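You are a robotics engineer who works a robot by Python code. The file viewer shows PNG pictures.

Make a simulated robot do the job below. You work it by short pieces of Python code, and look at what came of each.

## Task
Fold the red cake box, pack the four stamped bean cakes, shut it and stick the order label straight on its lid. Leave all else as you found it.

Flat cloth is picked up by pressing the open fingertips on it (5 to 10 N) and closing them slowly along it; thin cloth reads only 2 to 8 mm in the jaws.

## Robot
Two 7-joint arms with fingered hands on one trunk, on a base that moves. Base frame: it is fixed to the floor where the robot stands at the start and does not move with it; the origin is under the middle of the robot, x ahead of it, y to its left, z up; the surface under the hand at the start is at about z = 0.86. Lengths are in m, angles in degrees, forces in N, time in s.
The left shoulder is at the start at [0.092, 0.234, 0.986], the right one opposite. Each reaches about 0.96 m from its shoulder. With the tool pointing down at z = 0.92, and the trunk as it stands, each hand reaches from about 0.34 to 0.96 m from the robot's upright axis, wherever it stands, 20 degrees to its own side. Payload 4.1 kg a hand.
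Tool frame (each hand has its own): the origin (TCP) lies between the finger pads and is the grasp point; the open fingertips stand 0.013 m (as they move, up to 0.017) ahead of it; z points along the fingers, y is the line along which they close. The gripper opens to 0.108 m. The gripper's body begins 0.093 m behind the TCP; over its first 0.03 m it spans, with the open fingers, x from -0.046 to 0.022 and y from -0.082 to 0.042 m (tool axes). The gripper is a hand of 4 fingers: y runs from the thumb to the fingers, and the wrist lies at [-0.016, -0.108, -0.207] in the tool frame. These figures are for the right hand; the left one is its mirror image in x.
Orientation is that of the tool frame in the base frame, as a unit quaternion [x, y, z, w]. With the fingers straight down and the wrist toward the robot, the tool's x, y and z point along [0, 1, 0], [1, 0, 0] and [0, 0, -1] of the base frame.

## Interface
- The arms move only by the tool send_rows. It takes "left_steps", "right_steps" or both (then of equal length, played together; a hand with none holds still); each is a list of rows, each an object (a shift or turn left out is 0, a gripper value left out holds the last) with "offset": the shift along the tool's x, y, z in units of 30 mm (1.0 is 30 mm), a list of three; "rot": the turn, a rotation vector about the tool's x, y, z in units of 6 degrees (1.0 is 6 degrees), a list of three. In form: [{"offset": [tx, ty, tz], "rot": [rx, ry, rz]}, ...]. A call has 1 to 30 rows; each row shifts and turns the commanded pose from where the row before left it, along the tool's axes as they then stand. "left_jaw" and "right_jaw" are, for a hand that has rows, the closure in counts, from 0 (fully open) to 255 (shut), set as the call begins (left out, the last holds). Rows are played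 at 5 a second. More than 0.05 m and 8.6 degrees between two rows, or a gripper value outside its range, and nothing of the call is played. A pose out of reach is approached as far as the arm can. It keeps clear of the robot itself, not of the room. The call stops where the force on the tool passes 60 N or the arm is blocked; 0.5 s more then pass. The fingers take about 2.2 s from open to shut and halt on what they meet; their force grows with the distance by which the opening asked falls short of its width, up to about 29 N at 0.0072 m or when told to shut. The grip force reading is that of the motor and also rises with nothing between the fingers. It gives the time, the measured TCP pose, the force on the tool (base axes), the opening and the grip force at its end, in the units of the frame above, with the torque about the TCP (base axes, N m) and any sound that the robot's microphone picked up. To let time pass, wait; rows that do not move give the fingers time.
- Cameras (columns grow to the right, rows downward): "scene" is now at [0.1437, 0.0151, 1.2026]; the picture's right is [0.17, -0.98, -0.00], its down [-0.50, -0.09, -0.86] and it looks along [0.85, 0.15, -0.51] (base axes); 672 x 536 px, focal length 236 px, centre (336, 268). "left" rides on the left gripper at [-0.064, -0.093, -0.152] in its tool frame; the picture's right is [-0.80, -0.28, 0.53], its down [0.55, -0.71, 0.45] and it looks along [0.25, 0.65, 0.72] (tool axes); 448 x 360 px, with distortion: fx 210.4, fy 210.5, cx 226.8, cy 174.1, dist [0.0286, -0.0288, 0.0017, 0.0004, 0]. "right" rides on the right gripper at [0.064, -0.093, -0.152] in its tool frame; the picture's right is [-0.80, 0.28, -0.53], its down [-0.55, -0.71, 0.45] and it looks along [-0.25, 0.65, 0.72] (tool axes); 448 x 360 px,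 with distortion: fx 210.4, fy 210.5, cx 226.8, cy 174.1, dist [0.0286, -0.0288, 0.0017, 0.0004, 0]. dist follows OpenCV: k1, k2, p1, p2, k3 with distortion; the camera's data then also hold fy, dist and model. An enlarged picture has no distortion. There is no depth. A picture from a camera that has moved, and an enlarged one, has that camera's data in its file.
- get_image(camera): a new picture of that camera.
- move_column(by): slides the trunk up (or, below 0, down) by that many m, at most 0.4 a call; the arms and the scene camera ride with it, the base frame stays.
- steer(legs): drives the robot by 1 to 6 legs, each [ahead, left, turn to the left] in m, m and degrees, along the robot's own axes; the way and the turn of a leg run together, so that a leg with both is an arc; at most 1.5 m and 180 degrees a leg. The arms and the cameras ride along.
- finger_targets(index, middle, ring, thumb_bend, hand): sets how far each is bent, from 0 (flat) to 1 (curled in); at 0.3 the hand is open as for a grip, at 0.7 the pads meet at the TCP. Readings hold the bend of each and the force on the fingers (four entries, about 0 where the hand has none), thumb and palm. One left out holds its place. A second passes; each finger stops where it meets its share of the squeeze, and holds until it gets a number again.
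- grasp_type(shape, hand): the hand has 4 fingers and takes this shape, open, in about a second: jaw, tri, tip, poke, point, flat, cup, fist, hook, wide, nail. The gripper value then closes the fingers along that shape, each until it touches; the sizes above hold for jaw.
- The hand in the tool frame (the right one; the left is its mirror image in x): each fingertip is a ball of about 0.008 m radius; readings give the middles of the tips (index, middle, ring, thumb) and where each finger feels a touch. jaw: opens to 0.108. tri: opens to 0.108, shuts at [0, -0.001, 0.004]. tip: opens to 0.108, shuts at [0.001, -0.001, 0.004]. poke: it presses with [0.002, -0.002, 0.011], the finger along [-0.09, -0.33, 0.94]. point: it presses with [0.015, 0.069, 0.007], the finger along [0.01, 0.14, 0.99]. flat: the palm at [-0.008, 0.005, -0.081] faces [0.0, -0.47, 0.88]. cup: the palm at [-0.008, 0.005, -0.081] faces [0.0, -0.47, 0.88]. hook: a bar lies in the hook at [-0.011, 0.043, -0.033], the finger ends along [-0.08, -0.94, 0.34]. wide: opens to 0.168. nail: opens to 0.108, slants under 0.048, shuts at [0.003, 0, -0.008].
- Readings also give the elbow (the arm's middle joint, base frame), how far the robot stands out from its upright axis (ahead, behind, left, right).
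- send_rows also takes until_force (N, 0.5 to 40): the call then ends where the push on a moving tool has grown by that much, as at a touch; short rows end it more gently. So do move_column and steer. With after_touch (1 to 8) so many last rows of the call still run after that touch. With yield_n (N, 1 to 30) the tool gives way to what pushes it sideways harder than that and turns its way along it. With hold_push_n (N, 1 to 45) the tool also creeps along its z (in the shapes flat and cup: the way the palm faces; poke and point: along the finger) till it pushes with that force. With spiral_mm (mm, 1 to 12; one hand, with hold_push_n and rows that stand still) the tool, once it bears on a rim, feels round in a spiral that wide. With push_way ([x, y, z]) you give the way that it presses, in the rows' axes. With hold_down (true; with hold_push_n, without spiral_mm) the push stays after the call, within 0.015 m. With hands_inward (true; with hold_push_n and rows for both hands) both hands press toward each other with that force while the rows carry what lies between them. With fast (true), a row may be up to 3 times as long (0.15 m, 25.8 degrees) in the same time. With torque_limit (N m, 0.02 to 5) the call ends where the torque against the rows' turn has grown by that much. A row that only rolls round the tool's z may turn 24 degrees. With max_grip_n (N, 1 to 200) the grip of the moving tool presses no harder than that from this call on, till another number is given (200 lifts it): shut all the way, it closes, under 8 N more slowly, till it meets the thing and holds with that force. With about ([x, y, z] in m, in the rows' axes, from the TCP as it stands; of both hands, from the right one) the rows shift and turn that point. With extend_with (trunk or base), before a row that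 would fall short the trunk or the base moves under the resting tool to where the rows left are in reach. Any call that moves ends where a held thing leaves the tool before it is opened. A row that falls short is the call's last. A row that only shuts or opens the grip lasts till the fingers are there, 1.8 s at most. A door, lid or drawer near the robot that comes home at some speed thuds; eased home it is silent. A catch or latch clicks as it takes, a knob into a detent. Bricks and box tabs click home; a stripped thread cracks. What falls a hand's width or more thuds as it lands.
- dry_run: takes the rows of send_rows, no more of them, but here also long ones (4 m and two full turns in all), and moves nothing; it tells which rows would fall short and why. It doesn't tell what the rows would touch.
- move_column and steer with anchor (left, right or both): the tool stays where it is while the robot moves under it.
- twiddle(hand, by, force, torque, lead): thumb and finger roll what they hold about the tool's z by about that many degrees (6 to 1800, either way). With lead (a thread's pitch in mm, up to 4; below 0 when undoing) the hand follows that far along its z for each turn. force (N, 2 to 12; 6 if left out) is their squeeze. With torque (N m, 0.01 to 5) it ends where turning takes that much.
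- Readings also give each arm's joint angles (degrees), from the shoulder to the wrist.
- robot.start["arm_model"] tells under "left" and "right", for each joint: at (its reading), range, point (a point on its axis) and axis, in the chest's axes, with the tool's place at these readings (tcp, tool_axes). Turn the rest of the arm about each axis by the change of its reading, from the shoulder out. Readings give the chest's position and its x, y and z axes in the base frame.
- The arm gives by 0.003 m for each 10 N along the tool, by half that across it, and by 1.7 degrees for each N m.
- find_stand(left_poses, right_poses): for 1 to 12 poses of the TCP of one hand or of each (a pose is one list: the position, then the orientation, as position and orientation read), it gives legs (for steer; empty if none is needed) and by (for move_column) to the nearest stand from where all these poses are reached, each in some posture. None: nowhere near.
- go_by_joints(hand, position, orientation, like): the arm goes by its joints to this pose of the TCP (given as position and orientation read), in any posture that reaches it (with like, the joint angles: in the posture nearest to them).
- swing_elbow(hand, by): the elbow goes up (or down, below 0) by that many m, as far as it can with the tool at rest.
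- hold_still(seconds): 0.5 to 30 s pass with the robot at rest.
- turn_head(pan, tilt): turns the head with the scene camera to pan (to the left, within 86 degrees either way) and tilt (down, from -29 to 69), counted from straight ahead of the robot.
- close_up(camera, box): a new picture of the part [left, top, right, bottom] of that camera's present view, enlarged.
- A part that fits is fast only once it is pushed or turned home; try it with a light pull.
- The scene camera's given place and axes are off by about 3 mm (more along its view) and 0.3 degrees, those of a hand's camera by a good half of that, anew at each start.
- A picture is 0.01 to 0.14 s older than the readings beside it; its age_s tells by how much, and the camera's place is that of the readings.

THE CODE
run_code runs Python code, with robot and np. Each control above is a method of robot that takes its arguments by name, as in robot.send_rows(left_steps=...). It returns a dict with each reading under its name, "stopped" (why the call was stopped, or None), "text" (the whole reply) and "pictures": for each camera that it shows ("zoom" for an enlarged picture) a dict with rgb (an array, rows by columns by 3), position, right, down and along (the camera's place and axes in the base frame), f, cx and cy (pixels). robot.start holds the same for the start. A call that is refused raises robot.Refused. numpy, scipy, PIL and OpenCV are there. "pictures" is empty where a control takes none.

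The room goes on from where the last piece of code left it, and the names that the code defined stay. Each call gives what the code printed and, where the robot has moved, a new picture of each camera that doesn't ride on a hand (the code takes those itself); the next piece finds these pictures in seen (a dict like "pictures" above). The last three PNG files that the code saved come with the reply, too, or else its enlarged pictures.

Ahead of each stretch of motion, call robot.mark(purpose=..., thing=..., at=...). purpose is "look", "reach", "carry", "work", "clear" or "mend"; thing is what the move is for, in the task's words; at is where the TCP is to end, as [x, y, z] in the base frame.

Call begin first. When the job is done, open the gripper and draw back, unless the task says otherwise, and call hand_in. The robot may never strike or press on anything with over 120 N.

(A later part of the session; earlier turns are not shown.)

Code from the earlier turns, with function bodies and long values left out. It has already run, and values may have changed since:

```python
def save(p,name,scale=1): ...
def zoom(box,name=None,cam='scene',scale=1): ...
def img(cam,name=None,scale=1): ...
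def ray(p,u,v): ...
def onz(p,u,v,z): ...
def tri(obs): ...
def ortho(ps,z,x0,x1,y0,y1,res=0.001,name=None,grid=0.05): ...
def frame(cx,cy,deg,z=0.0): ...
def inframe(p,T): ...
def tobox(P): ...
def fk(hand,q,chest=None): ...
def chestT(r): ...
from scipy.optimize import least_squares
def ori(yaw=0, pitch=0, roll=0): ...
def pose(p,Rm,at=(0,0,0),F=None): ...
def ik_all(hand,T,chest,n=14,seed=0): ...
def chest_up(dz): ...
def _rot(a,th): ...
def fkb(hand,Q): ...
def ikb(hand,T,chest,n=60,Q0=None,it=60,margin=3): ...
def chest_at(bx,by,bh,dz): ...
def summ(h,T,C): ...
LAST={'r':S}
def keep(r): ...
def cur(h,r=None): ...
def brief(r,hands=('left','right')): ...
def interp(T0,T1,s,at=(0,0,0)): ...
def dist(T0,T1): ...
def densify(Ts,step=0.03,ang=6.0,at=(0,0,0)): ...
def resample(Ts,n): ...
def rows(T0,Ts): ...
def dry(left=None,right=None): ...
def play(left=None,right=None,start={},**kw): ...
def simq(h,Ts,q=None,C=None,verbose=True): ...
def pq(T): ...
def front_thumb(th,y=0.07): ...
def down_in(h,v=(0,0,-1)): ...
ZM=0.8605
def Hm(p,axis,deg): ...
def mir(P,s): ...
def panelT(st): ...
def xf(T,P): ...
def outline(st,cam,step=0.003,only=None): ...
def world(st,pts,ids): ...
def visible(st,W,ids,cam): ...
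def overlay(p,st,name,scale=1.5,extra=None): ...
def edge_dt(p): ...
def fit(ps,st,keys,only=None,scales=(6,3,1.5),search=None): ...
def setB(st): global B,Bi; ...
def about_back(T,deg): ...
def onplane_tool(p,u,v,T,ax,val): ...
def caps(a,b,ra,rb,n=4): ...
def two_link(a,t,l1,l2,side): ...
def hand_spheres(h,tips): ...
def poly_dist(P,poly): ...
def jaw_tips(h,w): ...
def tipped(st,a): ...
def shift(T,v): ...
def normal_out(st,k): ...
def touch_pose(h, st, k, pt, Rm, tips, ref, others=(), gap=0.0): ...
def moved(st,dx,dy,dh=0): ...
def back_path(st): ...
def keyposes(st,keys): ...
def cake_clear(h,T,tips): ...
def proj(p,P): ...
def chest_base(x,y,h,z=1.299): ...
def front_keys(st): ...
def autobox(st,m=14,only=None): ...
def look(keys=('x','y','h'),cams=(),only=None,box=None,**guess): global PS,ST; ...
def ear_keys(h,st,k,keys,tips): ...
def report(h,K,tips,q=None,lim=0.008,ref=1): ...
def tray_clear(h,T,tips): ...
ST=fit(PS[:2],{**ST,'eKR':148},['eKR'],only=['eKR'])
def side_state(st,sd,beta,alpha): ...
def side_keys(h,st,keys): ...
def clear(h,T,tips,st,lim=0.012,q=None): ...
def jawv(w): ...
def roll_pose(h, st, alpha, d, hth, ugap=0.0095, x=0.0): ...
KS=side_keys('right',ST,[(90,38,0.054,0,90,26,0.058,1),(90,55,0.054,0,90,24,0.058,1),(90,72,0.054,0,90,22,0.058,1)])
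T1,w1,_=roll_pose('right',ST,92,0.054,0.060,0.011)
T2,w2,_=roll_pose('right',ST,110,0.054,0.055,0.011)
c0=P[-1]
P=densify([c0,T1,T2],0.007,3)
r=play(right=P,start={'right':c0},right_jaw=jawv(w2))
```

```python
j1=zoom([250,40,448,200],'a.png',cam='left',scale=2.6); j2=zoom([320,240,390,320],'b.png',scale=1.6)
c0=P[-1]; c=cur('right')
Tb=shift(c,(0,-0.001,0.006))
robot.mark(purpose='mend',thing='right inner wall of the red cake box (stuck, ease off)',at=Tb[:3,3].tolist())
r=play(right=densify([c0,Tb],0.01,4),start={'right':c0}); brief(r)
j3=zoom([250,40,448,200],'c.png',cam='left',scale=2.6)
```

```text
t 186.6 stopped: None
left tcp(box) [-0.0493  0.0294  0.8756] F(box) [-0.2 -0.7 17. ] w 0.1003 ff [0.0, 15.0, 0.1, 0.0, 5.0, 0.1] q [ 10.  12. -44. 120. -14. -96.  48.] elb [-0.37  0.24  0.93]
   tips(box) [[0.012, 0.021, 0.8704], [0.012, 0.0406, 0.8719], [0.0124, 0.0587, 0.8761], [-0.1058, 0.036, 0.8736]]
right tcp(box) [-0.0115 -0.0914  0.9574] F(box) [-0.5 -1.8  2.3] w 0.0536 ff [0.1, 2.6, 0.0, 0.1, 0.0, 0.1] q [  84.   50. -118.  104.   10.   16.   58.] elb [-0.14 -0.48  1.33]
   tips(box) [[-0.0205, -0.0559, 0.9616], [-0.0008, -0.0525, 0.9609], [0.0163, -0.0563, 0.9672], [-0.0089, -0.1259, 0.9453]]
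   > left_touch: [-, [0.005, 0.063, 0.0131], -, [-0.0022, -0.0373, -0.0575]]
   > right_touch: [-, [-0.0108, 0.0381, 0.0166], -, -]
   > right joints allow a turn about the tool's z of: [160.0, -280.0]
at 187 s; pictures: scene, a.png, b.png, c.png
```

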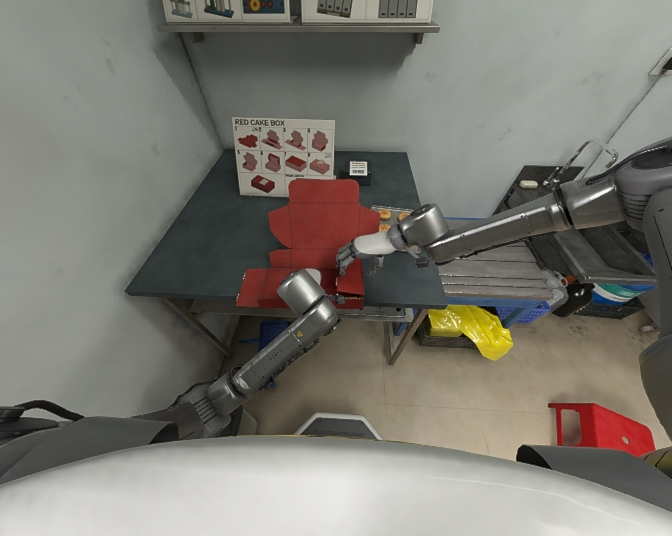

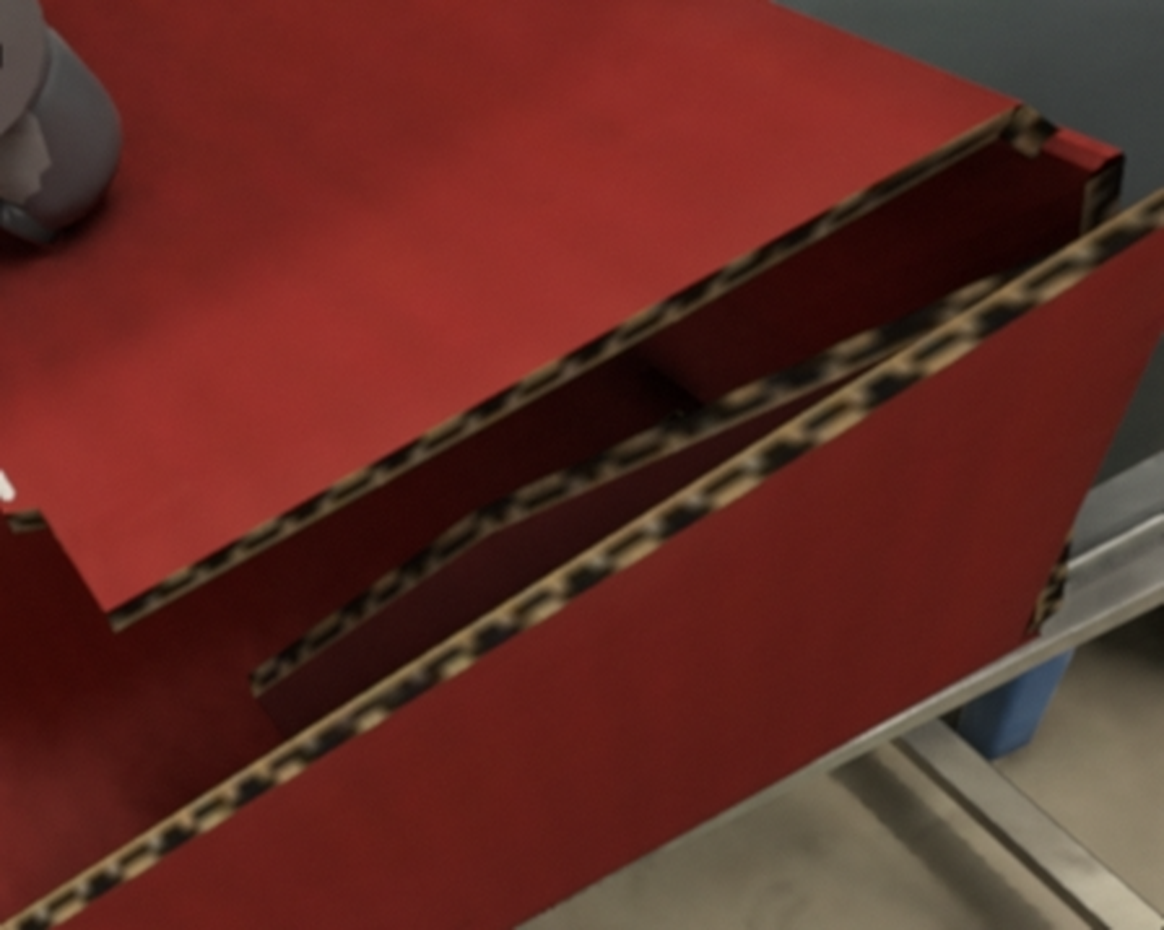

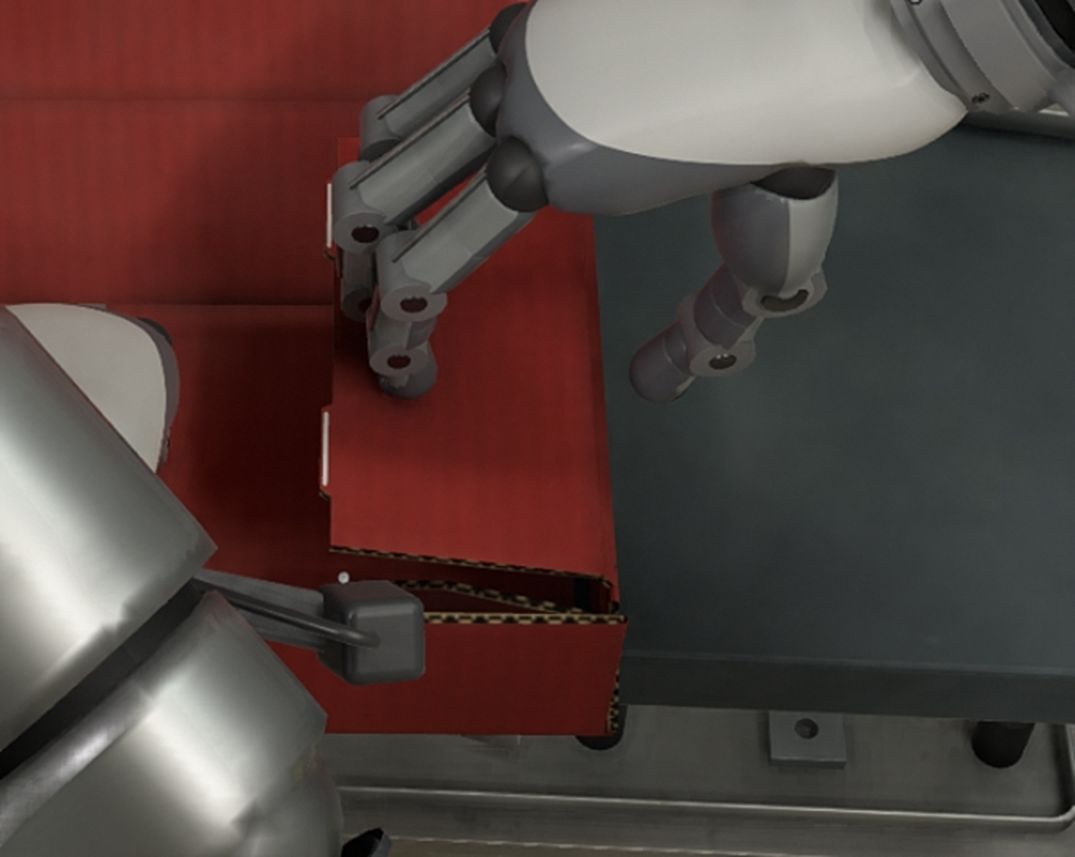

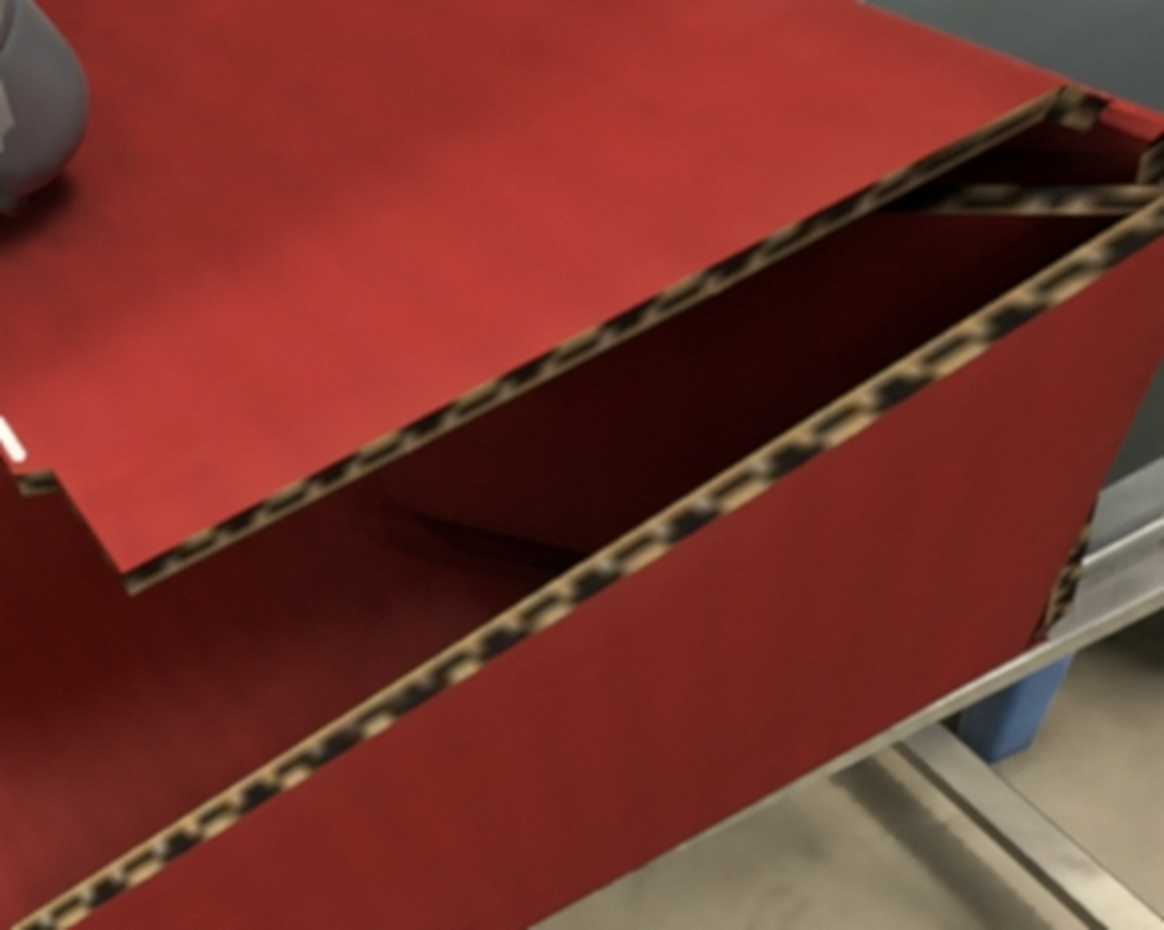

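```python
KS=side_keys('right',ST,[(86,58,0.056,0,90,22,0.055,1)])
P=densify([Tb,KS[0][1]],0.008,4); print(len(P),tobox(xf(KS[0][1],jaw_tips('right',0.055)[1])))
r=play(right=P,start={'right':Tb}); brief(r)
look(keys=['x','y','h','K','oR','iR','eFR'],cams=['left','right'],oR=86,sR=30,iR=30,K=65,eFR=92,eKR=90)
zoom([200,0,448,200],'c.png',cam='left',scale=2.6)
```

```text
4 [ 0.     -0.0807  0.9808]
t 190.7 stopped: None
left tcp(box) [-0.0491  0.029   0.8759] F(box) [ 0.   0.9 16. ] w 0.1002 ff [0.0, 16.0, 0.0, 0.1, 1.3, 0.0] q [ 10.  12. -44. 119. -14. -96.  48.] elb [-0.37  0.24  0.93]
   tips(box) [[0.0121, 0.0206, 0.8702], [0.0122, 0.0402, 0.8718], [0.0126, 0.0584, 0.8759], [-0.1057, 0.0356, 0.8743]]
right tcp(box) [-0.0097 -0.1143  0.9742] F(box) [-0.4 -0.4  0. ] w 0.0552 ff [0.3, 0.4, 0.0, 0.0, 0.0, 0.0] q [  78.   56. -112.  104.   10.   23.   54.] elb [-0.17 -0.53  1.31]
   tips(box) [[-0.0188, -0.0797, 0.9831], [0.0001, -0.0798, 0.9827], [0.018, -0.0808, 0.9885], [-0.007, -0.1469, 0.9576]]
   > left_touch: [-, [0.005, 0.0633, 0.0139], -, [-0.0003, -0.037, -0.0581]]
   > right_touch: [-, [-0.0138, 0.0335, 0.0139], -, -]
   > right joints allow a turn about the tool's z of: [170.0, -360.0]
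fit {'x': 0.398, 'y': -0.035, 'h': -9.8, 'K': 65.8, 'oR': 78.6, 'iR': 38.1, 'eFR': 94.9} inl 0.55
at 193 s; pictures: scene, a.png, b.png, c.png
```

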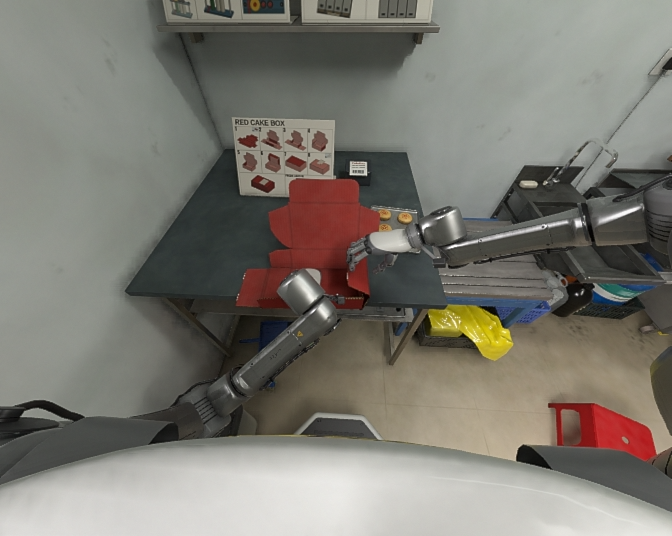

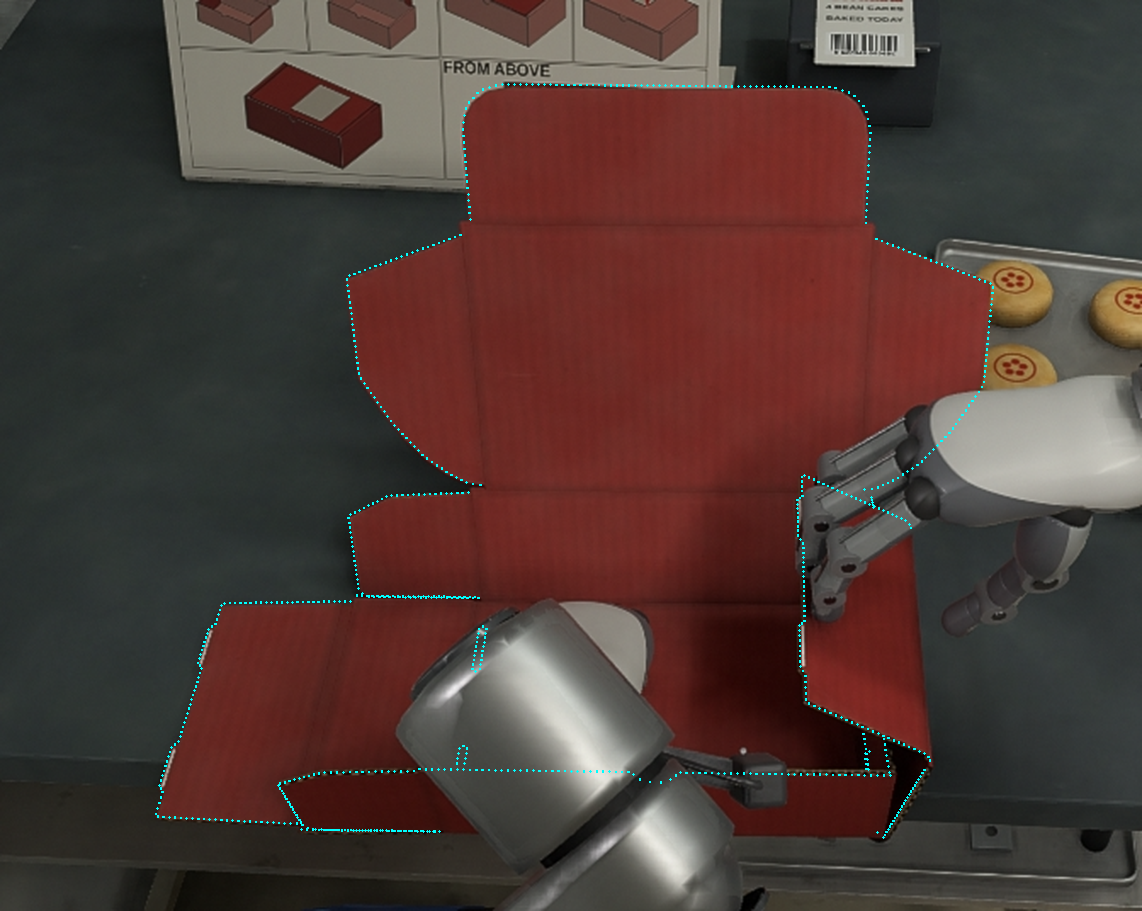

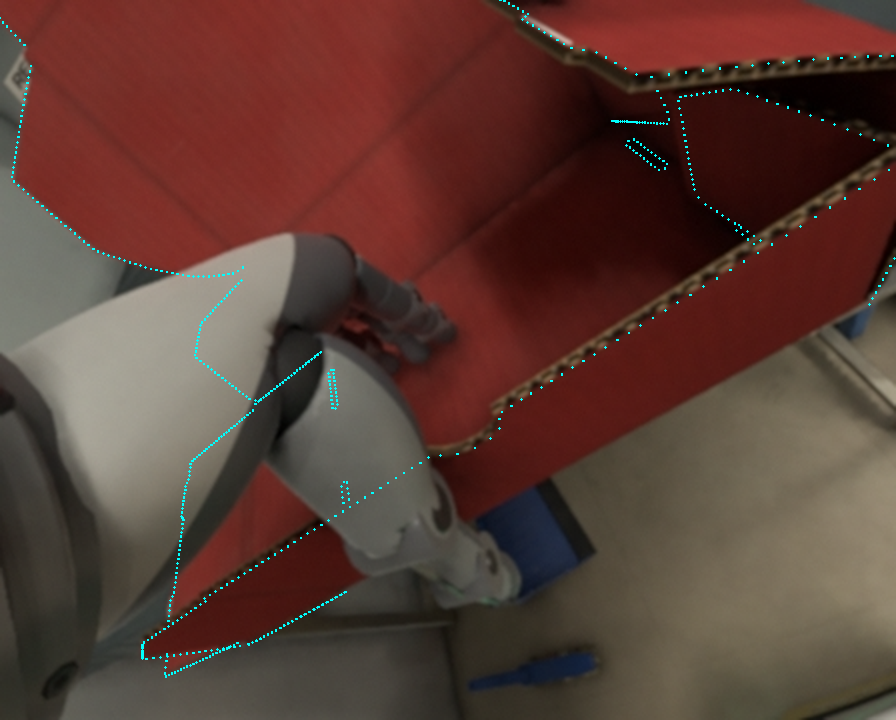

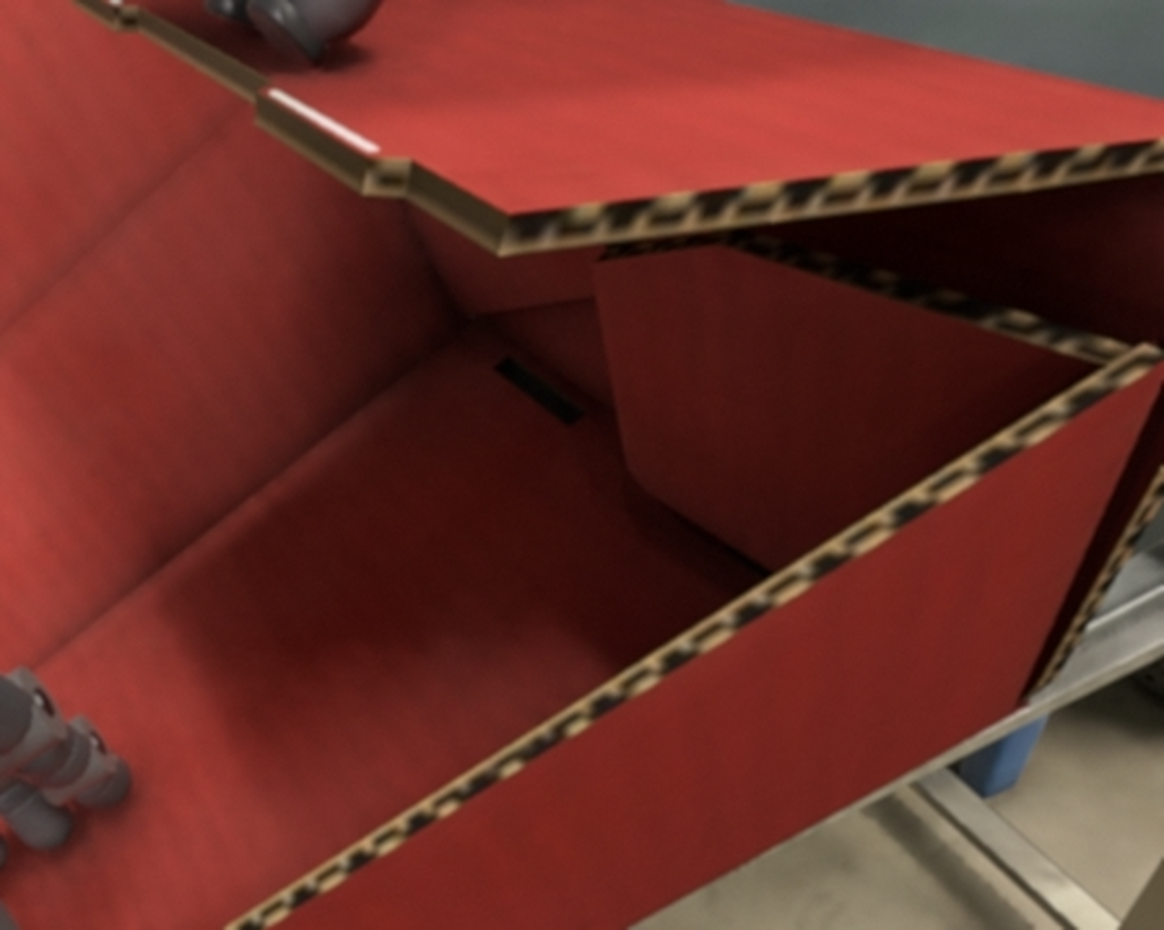

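```python
p1=img('scene','a.png',1.5); p2=img('left','b.png',2); p3=img('right','c.png',2)
```

```text
at 196 s; pictures: a.png, b.png, c.png
```

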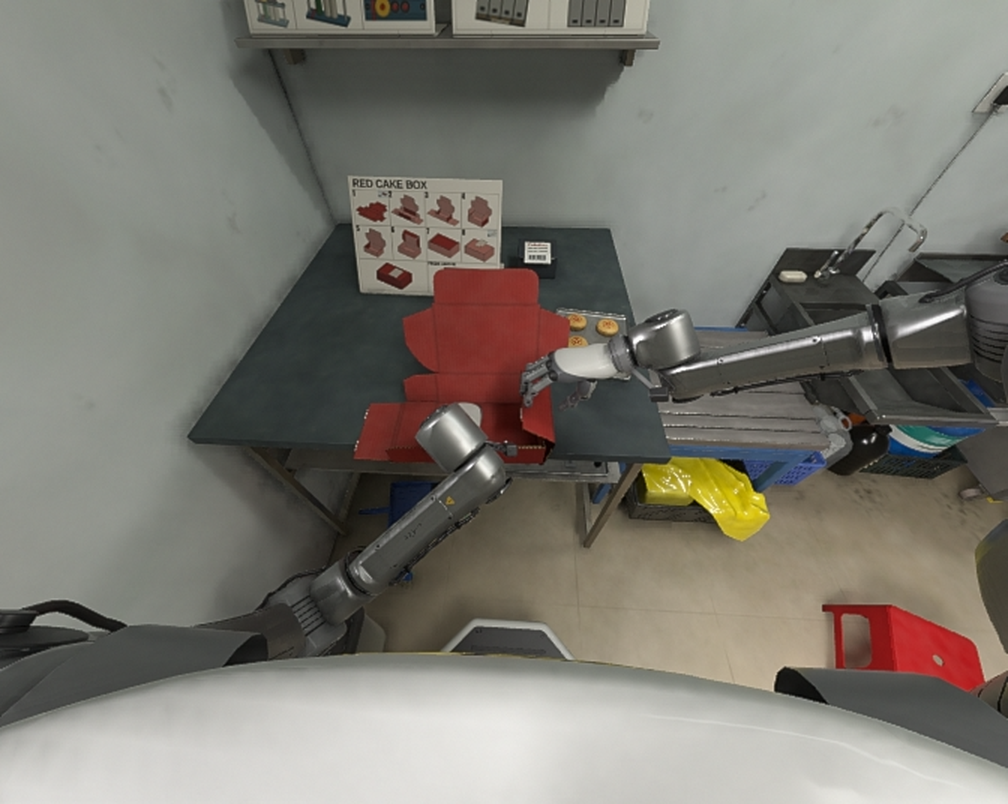

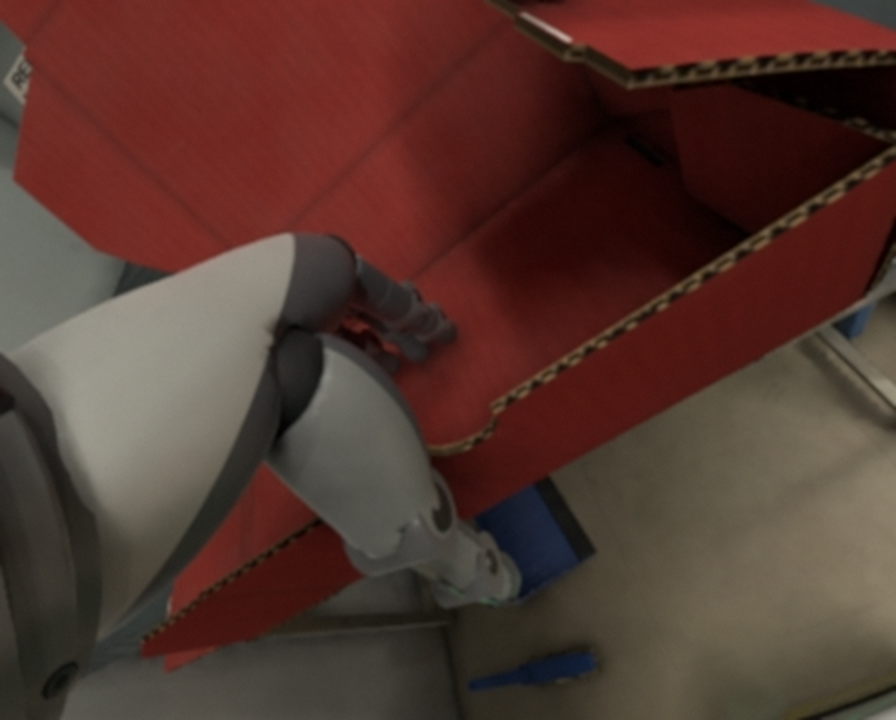

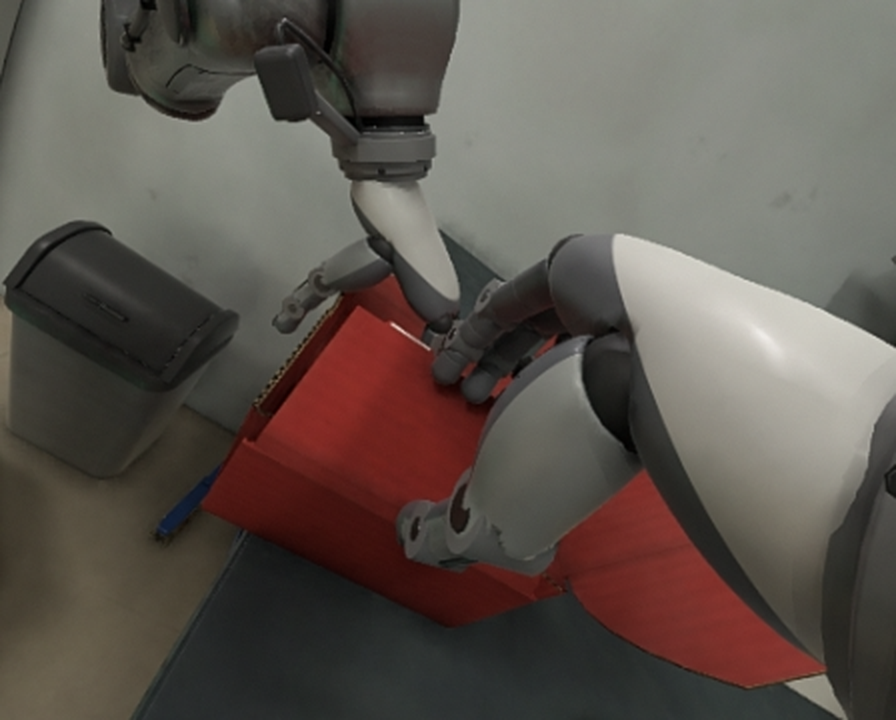

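```python
z1=zoom([225,110,345,205],'a.png',scale=1.5)
z2=zoom([220,170,420,330],'b.png',scale=1.5)
```

```text
at 199 s; pictures: a.png, b.png
```

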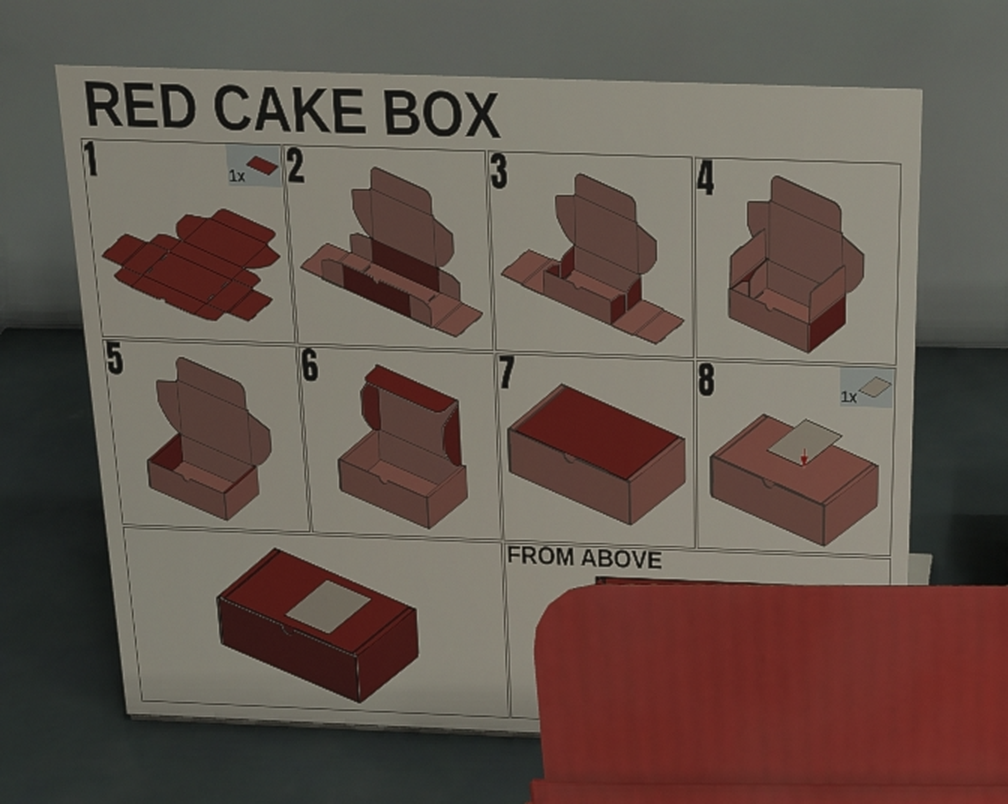

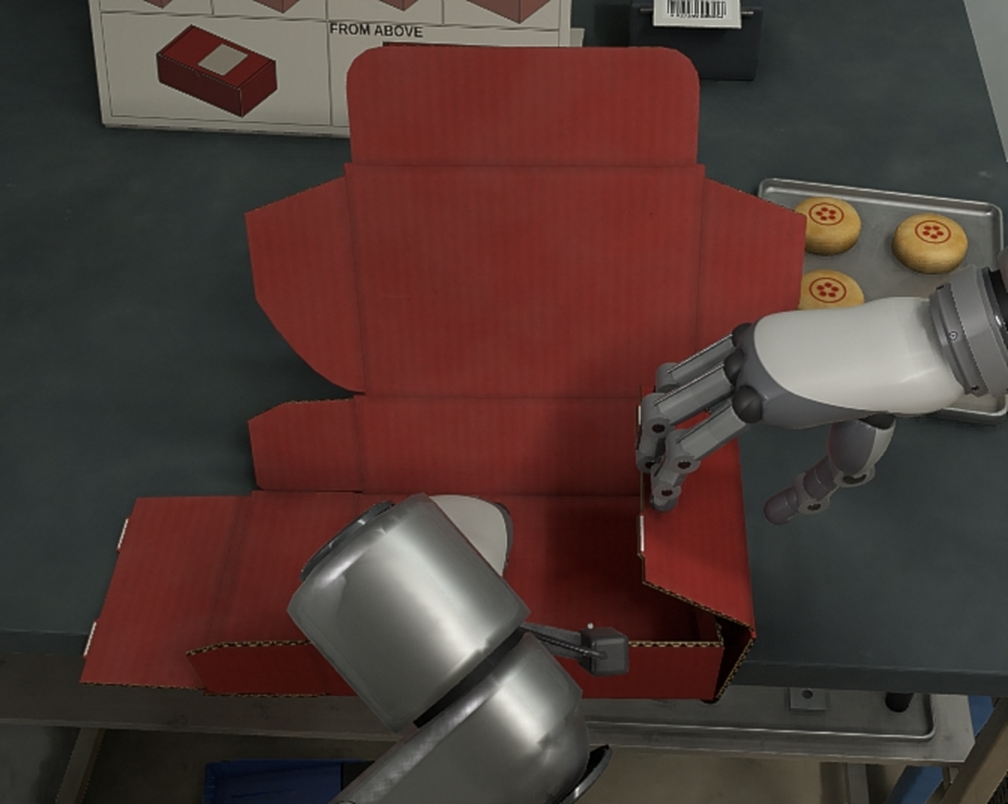

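```python
look(keys=('x','y','h','K','oR','iR','F'),cams=('left','right'))
def hh_clear(TL,tl,TR,tr):
    a,na=hand_spheres('left',tl); b,nb=hand_spheres('right',tr)
    A=xf(TL,a[:,:3]);Bb=xf(TR,b[:,:3]); d=np.linalg.norm(A[:,None]-Bb[None],axis=2)-a[:,3][:,None]-b[:,3][None]
    i,j=np.unravel_index(d.argmin(),d.shape); return round(float(d.min()),3),str(na[i]),str(nb[j])
def two_pt(h,f,t,roll=0,ref=1):
    # pose with fingertip ref at box point f and the thumb tip at box point t (h above mid-plane)
    f=np.array(f,float);t=np.array(t,float); v=f-t
    w=np.linalg.norm(v)-0.016; tips=jaw_tips(h,w)
    def res(x):
        Rm=ori(x[0],x[1],roll); u=Rm@(jaw_tips(h,x[2]/1000)[ref]-jaw_tips(h,x[2]/1000)[3]); return (u-v)*1000
    s=least_squares(res,[np.degrees(np.arctan2(v[1],v[0])),np.degrees(np.arctan2(v[2],np.hypot(v[0],v[1]))),w*1000]).x
    w=s[2]/1000
    return pose(f+[0,0,ZM],ori(s[0],s[1],roll),at=jaw_tips(h,w)[ref]),w,s[0],s[1]
def inner_pt(st,sd,x,d,off=0.0095):
    sy=-1 if sd=='R' else 1; T=panelT(st)['i'+sd]; return tobox(xf(T,[x,sy*(0.1985+d),-off]))-[0,0,ZM]
TLc=cur('left'); tl=np.array(LAST['r']['left_fingertips'])
for b,a in((79,68),(82,78),(85,85),(87,90),(90,90),(90,105),(90,120)):
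    s=side_state(ST,'R',b,a); f=inner_pt(s,'R',-0.04,0.055)
    T,w,yaw,pit=two_pt('right',f,[-0.0885,-0.103,0.060 if a<100 else 0.045])
    print(b,a,f.round(3),round(w,3),round(yaw),round(pit),hh_clear(TLc,tl,T,jaw_tips('right',w)),clear('right',T,jaw_tips('right',w),{**s,'F':90},0.006))
```

```text
fit {'x': 0.397, 'y': -0.0346, 'h': -9.9, 'K': 65.5, 'oR': 78.6, 'iR': 38.7, 'F': 88.0} inl 0.54
79 68 [-0.04  -0.089  0.117] 0.06 24 50 (0.028, 'camera', 'palm') [(-9, 'iR', 'index tip'), (-3, 'iR', 'index'), (0, 'iR', 'middle tip'), (2, 'F', 'thumb tip')]
82 78 [-0.04  -0.077  0.107] 0.056 36 42 (0.033, 'camera', 'index') [(-6, 'iR', 'index tip'), (0, 'iR', 'middle tip'), (2, 'F', 'thumb tip'), (2, 'iR', 'index')]
85 85 [-0.04  -0.068  0.098] 0.054 43 34 (0.034, 'camera', 'palm') [(-3, 'iR', 'index tip'), (0, 'iR', 'middle tip'), (2, 'F', 'thumb tip'), (5, 'iR', 'index'), (6, 'iR', 'ring tip')]
87 90 [-0.04  -0.063  0.091] 0.054 46 28 (0.033, 'camera', 'palm') [(-1, 'iR', 'index tip'), (0, 'iR', 'middle tip'), (2, 'F', 'thumb tip'), (4, 'iR', 'ring tip')]
90 90 [-0.04  -0.058  0.088] 0.055 49 24 (0.033, 'camera', 'palm') [(0, 'iR', 'index tip'), (0, 'iR', 'middle tip'), (2, 'F', 'thumb tip'), (4, 'iR', 'ring tip')]
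90 105 [-0.04  -0.057  0.073] 0.056 49 24 (0.035, 'camera', 'palm') [(0, 'iR', 'middle tip'), (0, 'iR', 'ring tip'), (2, 'F', 'thumb tip'), (3, 'iR', 'index tip')]
90 120 [-0.04  -0.06   0.058] 0.05 48 13 (0.034, 'camera', 'palm') [(-3, 'iR', 'ring tip'), (0, 'iR', 'middle tip'), (2, 'F', 'thumb tip'), (5, 'F', 'thumb'), (5, 'iR', 'ring')]
at 202 s; pictures: a.png, b.png, c.png
```

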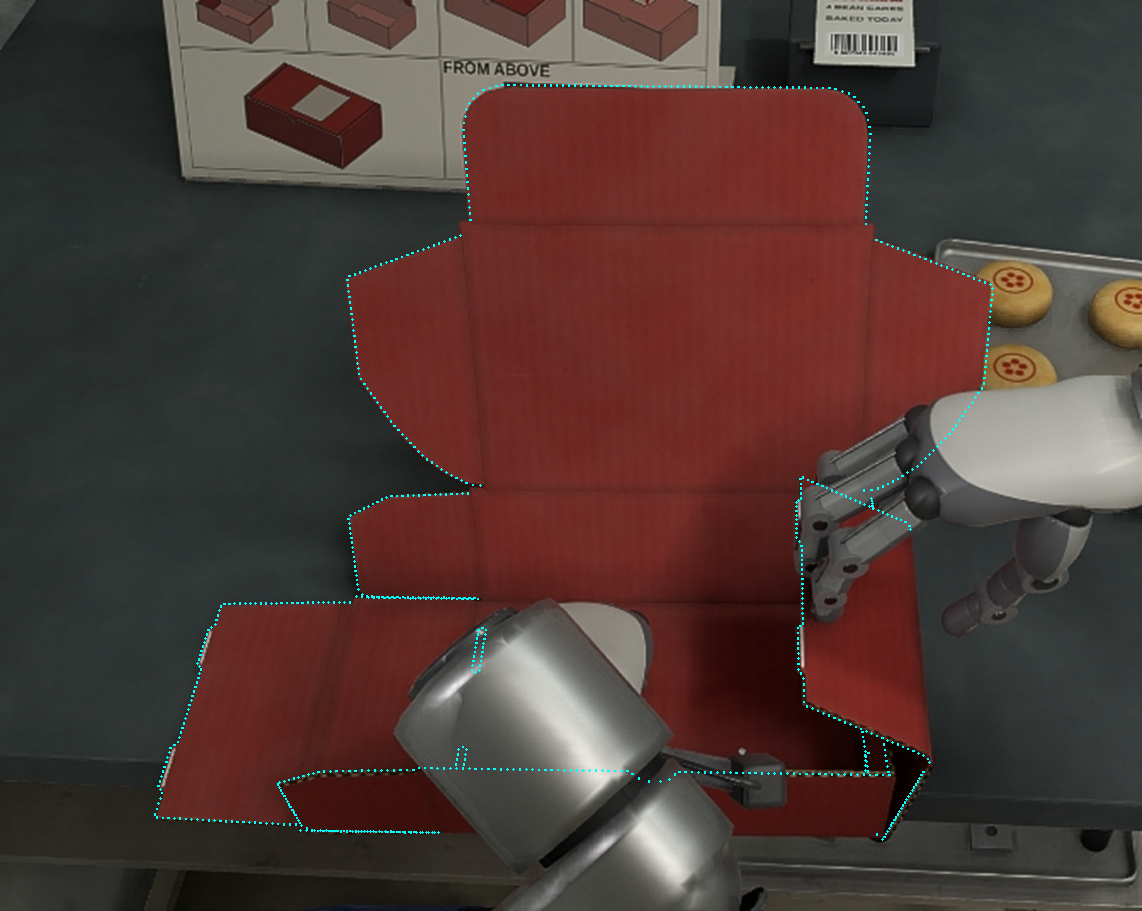

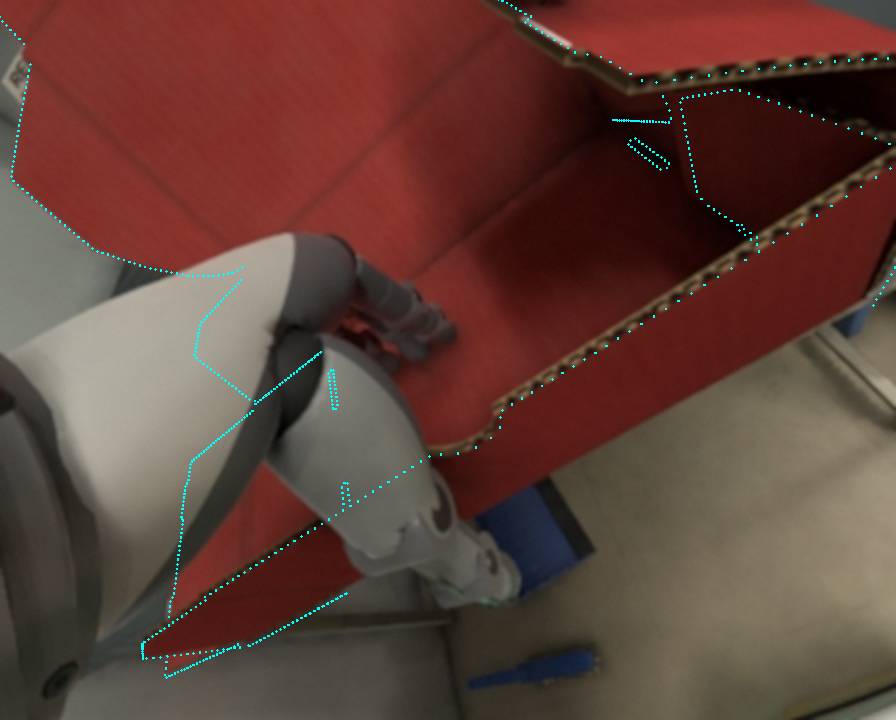

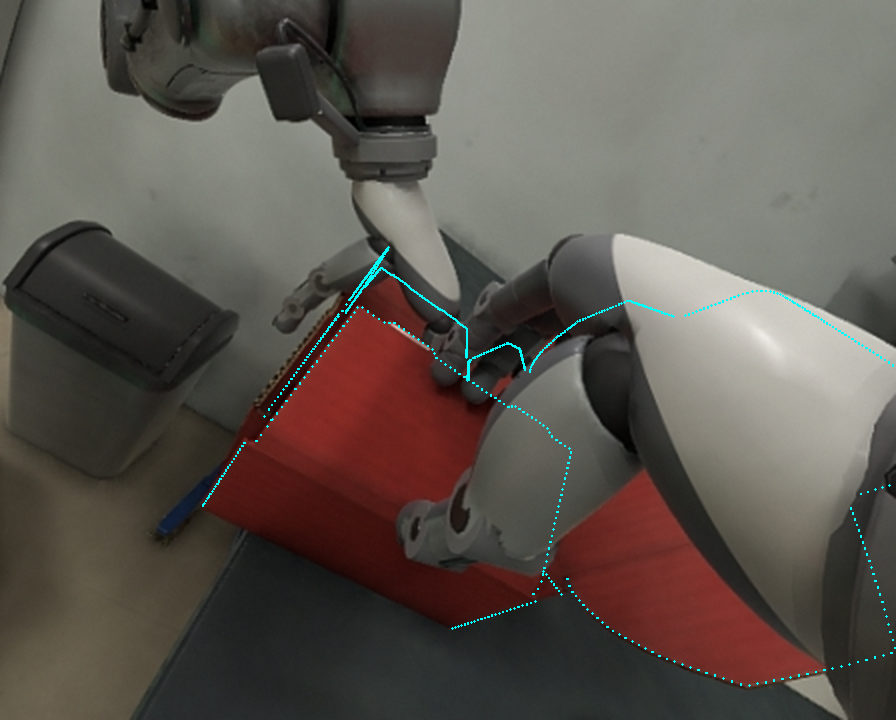

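```python
w=0.055; tr=np.array(LAST['r']['right_fingertips']); Tstart=P[-1].copy()
print(dist(Tstart,cur('right')))
keysA=[((-0.022,-0.079,0.119),68,22),((-0.046,-0.076,0.114),45,22),((-0.047,-0.069,0.103),44,25),((-0.0445,-0.064,0.094),44,27)]
KA=[pose(np.array(f)+[0,0,ZM],ori(y,p),at=tr[1]) for f,y,p in keysA]
PA=densify([Tstart]+KA,step=0.012,ang=5,at=tr[1])
print(len(PA))
out=simq('right',PA)
for T,(q,e) in zip(PA,out):
    print((tobox(xf(T,tr[3]))-[0,0,ZM]).round(3),hh_clear(TLc,tl,T,tr),[c for c in clear('right',T,tr,side_state(ST,'R',82,78),0.006,q=q) if c[1]!='iR'])
dry(right=PA)
```

```text
(np.float64(0.0024396714520394333), np.float64(0.30191494173486483))
13
    [  75.   58. -110.  107.   11.   17.   54.] [-0.18 -0.54  1.3 ]
    [  67.   60. -101.  115.   12.    3.   53.] [-0.2  -0.56  1.27]
    [ 57.  61. -92. 122.   9. -11.  55.] [-0.23 -0.57  1.23]
    [ 48.  59. -84. 128.   3. -25.  60.] [-0.25 -0.57  1.18]
    [ 42.  55. -81. 132.  -3. -39.  65.] [-0.27 -0.57  1.14]
    [ 37.  52. -79. 132. -10. -46.  67.] [-0.28 -0.55  1.11]
    [ 32.  49. -77. 128. -17. -42.  69.] [-0.3  -0.55  1.08]
    [ 32.  49. -77. 128. -17. -42.  69.] [-0.3  -0.55  1.08]
[-0.016 -0.148  0.097] (0.076, 'palm', 'index tip') []
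[-0.025 -0.146  0.096] (0.073, 'palm', 'index tip') []
[-0.035 -0.144  0.096] (0.07, 'palm', 'index tip') []
[-0.044 -0.142  0.095] (0.067, 'palm', 'index tip') []
[-0.054 -0.139  0.094] (0.065, 'palm', 'index tip') []
[-0.063 -0.135  0.093] (0.063, 'palm', 'index tip') []
[-0.072 -0.132  0.092] (0.061, 'palm', 'index tip') [(5, 'sR', 'thumb tip')]
[-0.081 -0.128  0.091] (0.056, 'camera', 'index') [(5, 'sR', 'thumb tip')]
[-0.09  -0.123  0.09 ] (0.049, 'camera', 'index') []
[-0.099 -0.119  0.089] (0.041, 'camera', 'palm') []
[-0.099 -0.114  0.082] (0.036, 'camera', 'palm') []
[-0.099 -0.11   0.075] (0.032, 'camera', 'palm') []
[-0.096 -0.104  0.063] (0.029, 'camera', 'palm') []
every row is in reach
right fingertips at the last pose, as now bent (base frame): [[0.331, -0.077, 0.954], [0.342, -0.092, 0.956], [0.35, -0.108, 0.959], [0.284, -0.123, 0.924]]
at 204 s; pictures: scene
```

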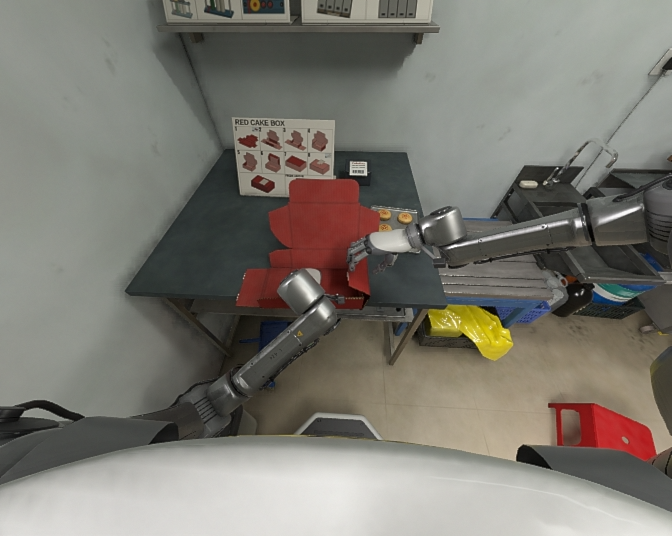

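```python
print(xf(PA[-1],tr).round(4))
keysA=[((-0.020,-0.079,0.120),68,22),((-0.041,-0.076,0.115),45,22),((-0.042,-0.069,0.104),44,25),((-0.0385,-0.064,0.094),44,27)]
KA=[pose(np.array(f)+[0,0,ZM],ori(y,p),at=tr[1]) for f,y,p in keysA]
PA=densify([Tstart]+KA,step=0.012,ang=5,at=tr[1])
for T in PA[-5:]: print((tobox(xf(T,tr[3]))-[0,0,ZM]).round(3),[c for c in clear('right',T,tr,side_state(ST,'R',82,78),0.006) if c[1]!='iR'])
robot.mark(purpose='work',thing='right side wall of the red cake box',at=PA[-1][:3,3].tolist())
r=play(right=PA,start={'right':Tstart},until_force=7); brief(r)
CMD={'right':PA[-1]}
look(keys=('x','y','h','K','oR','iR','F'),cams=('left','right'),oR=85,sR=42,iR=43)
```

```text
[[ 0.3317 -0.0744  0.955 ]
 [ 0.3422 -0.09    0.9545]
 [ 0.3511 -0.1058  0.9602]
 [ 0.2846 -0.1205  0.924 ]]
[-0.094 -0.119  0.09 ] []
[-0.094 -0.114  0.083] []
[-0.094 -0.11   0.076] [(6, 'F', 'thumb tip')]
[-0.092 -0.107  0.07 ] [(3, 'F', 'thumb tip'), (6, 'eFR', 'thumb tip')]
[-0.09  -0.104  0.063] [(1, 'F', 'thumb tip')]
t 208.4 stopped: stopped in row 14 (right hand): the force on the tool changed by as much as was asked; the commanded pose now lies on the row's line, as far along as the tool got
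left tcp(box) [-0.0466  0.0298  0.8772] F(box) [-2.6 -0.1 17.1] w 0.1001 ff [0.0, 15.7, 0.1, 0.0, 1.6, 0.1] q [ 10.  12. -44. 119. -14. -96.  48.] elb [-0.37  0.24  0.93]
   tips(box) [[0.0147, 0.0216, 0.8715], [0.0149, 0.0415, 0.8728], [0.015, 0.0593, 0.8771], [-0.1032, 0.0362, 0.8757]]
right tcp(box) [-0.0726 -0.084   0.9517] F(box) [-0.2  0.1  3.6] w 0.0557 ff [3.2, 0.1, 0.0, 0.0, 0.0, 0.0] q [ 33.  50. -77. 130. -15. -43.  68.] elb [-0.29 -0.55  1.09]
   tips(box) [[-0.0542, -0.0535, 0.9623], [-0.0411, -0.0678, 0.9646], [-0.0301, -0.0816, 0.9685], [-0.0933, -0.1076, 0.9327]]
   > left_touch: [-, [0.0056, 0.065, 0.0133], -, [-0.0015, -0.0374, -0.0569]]
   > right_touch: [[0.014, 0.037, 0.0136], -, -, -]
   > right joints allow a turn about the tool's z of: [90.0, -200.0]
   > stopped in row 14 (right hand): the force on the tool changed by as much as was asked; the commanded pose now lies on the row's line, as far along as the tool got
fit {'x': 0.3977, 'y': -0.0349, 'h': -9.6, 'K': 67.8, 'oR': 90.9, 'iR': 33.7, 'F': 87.4} inl 0.58
at 209 s; pictures: scene, a.png, b.png, c.png
```

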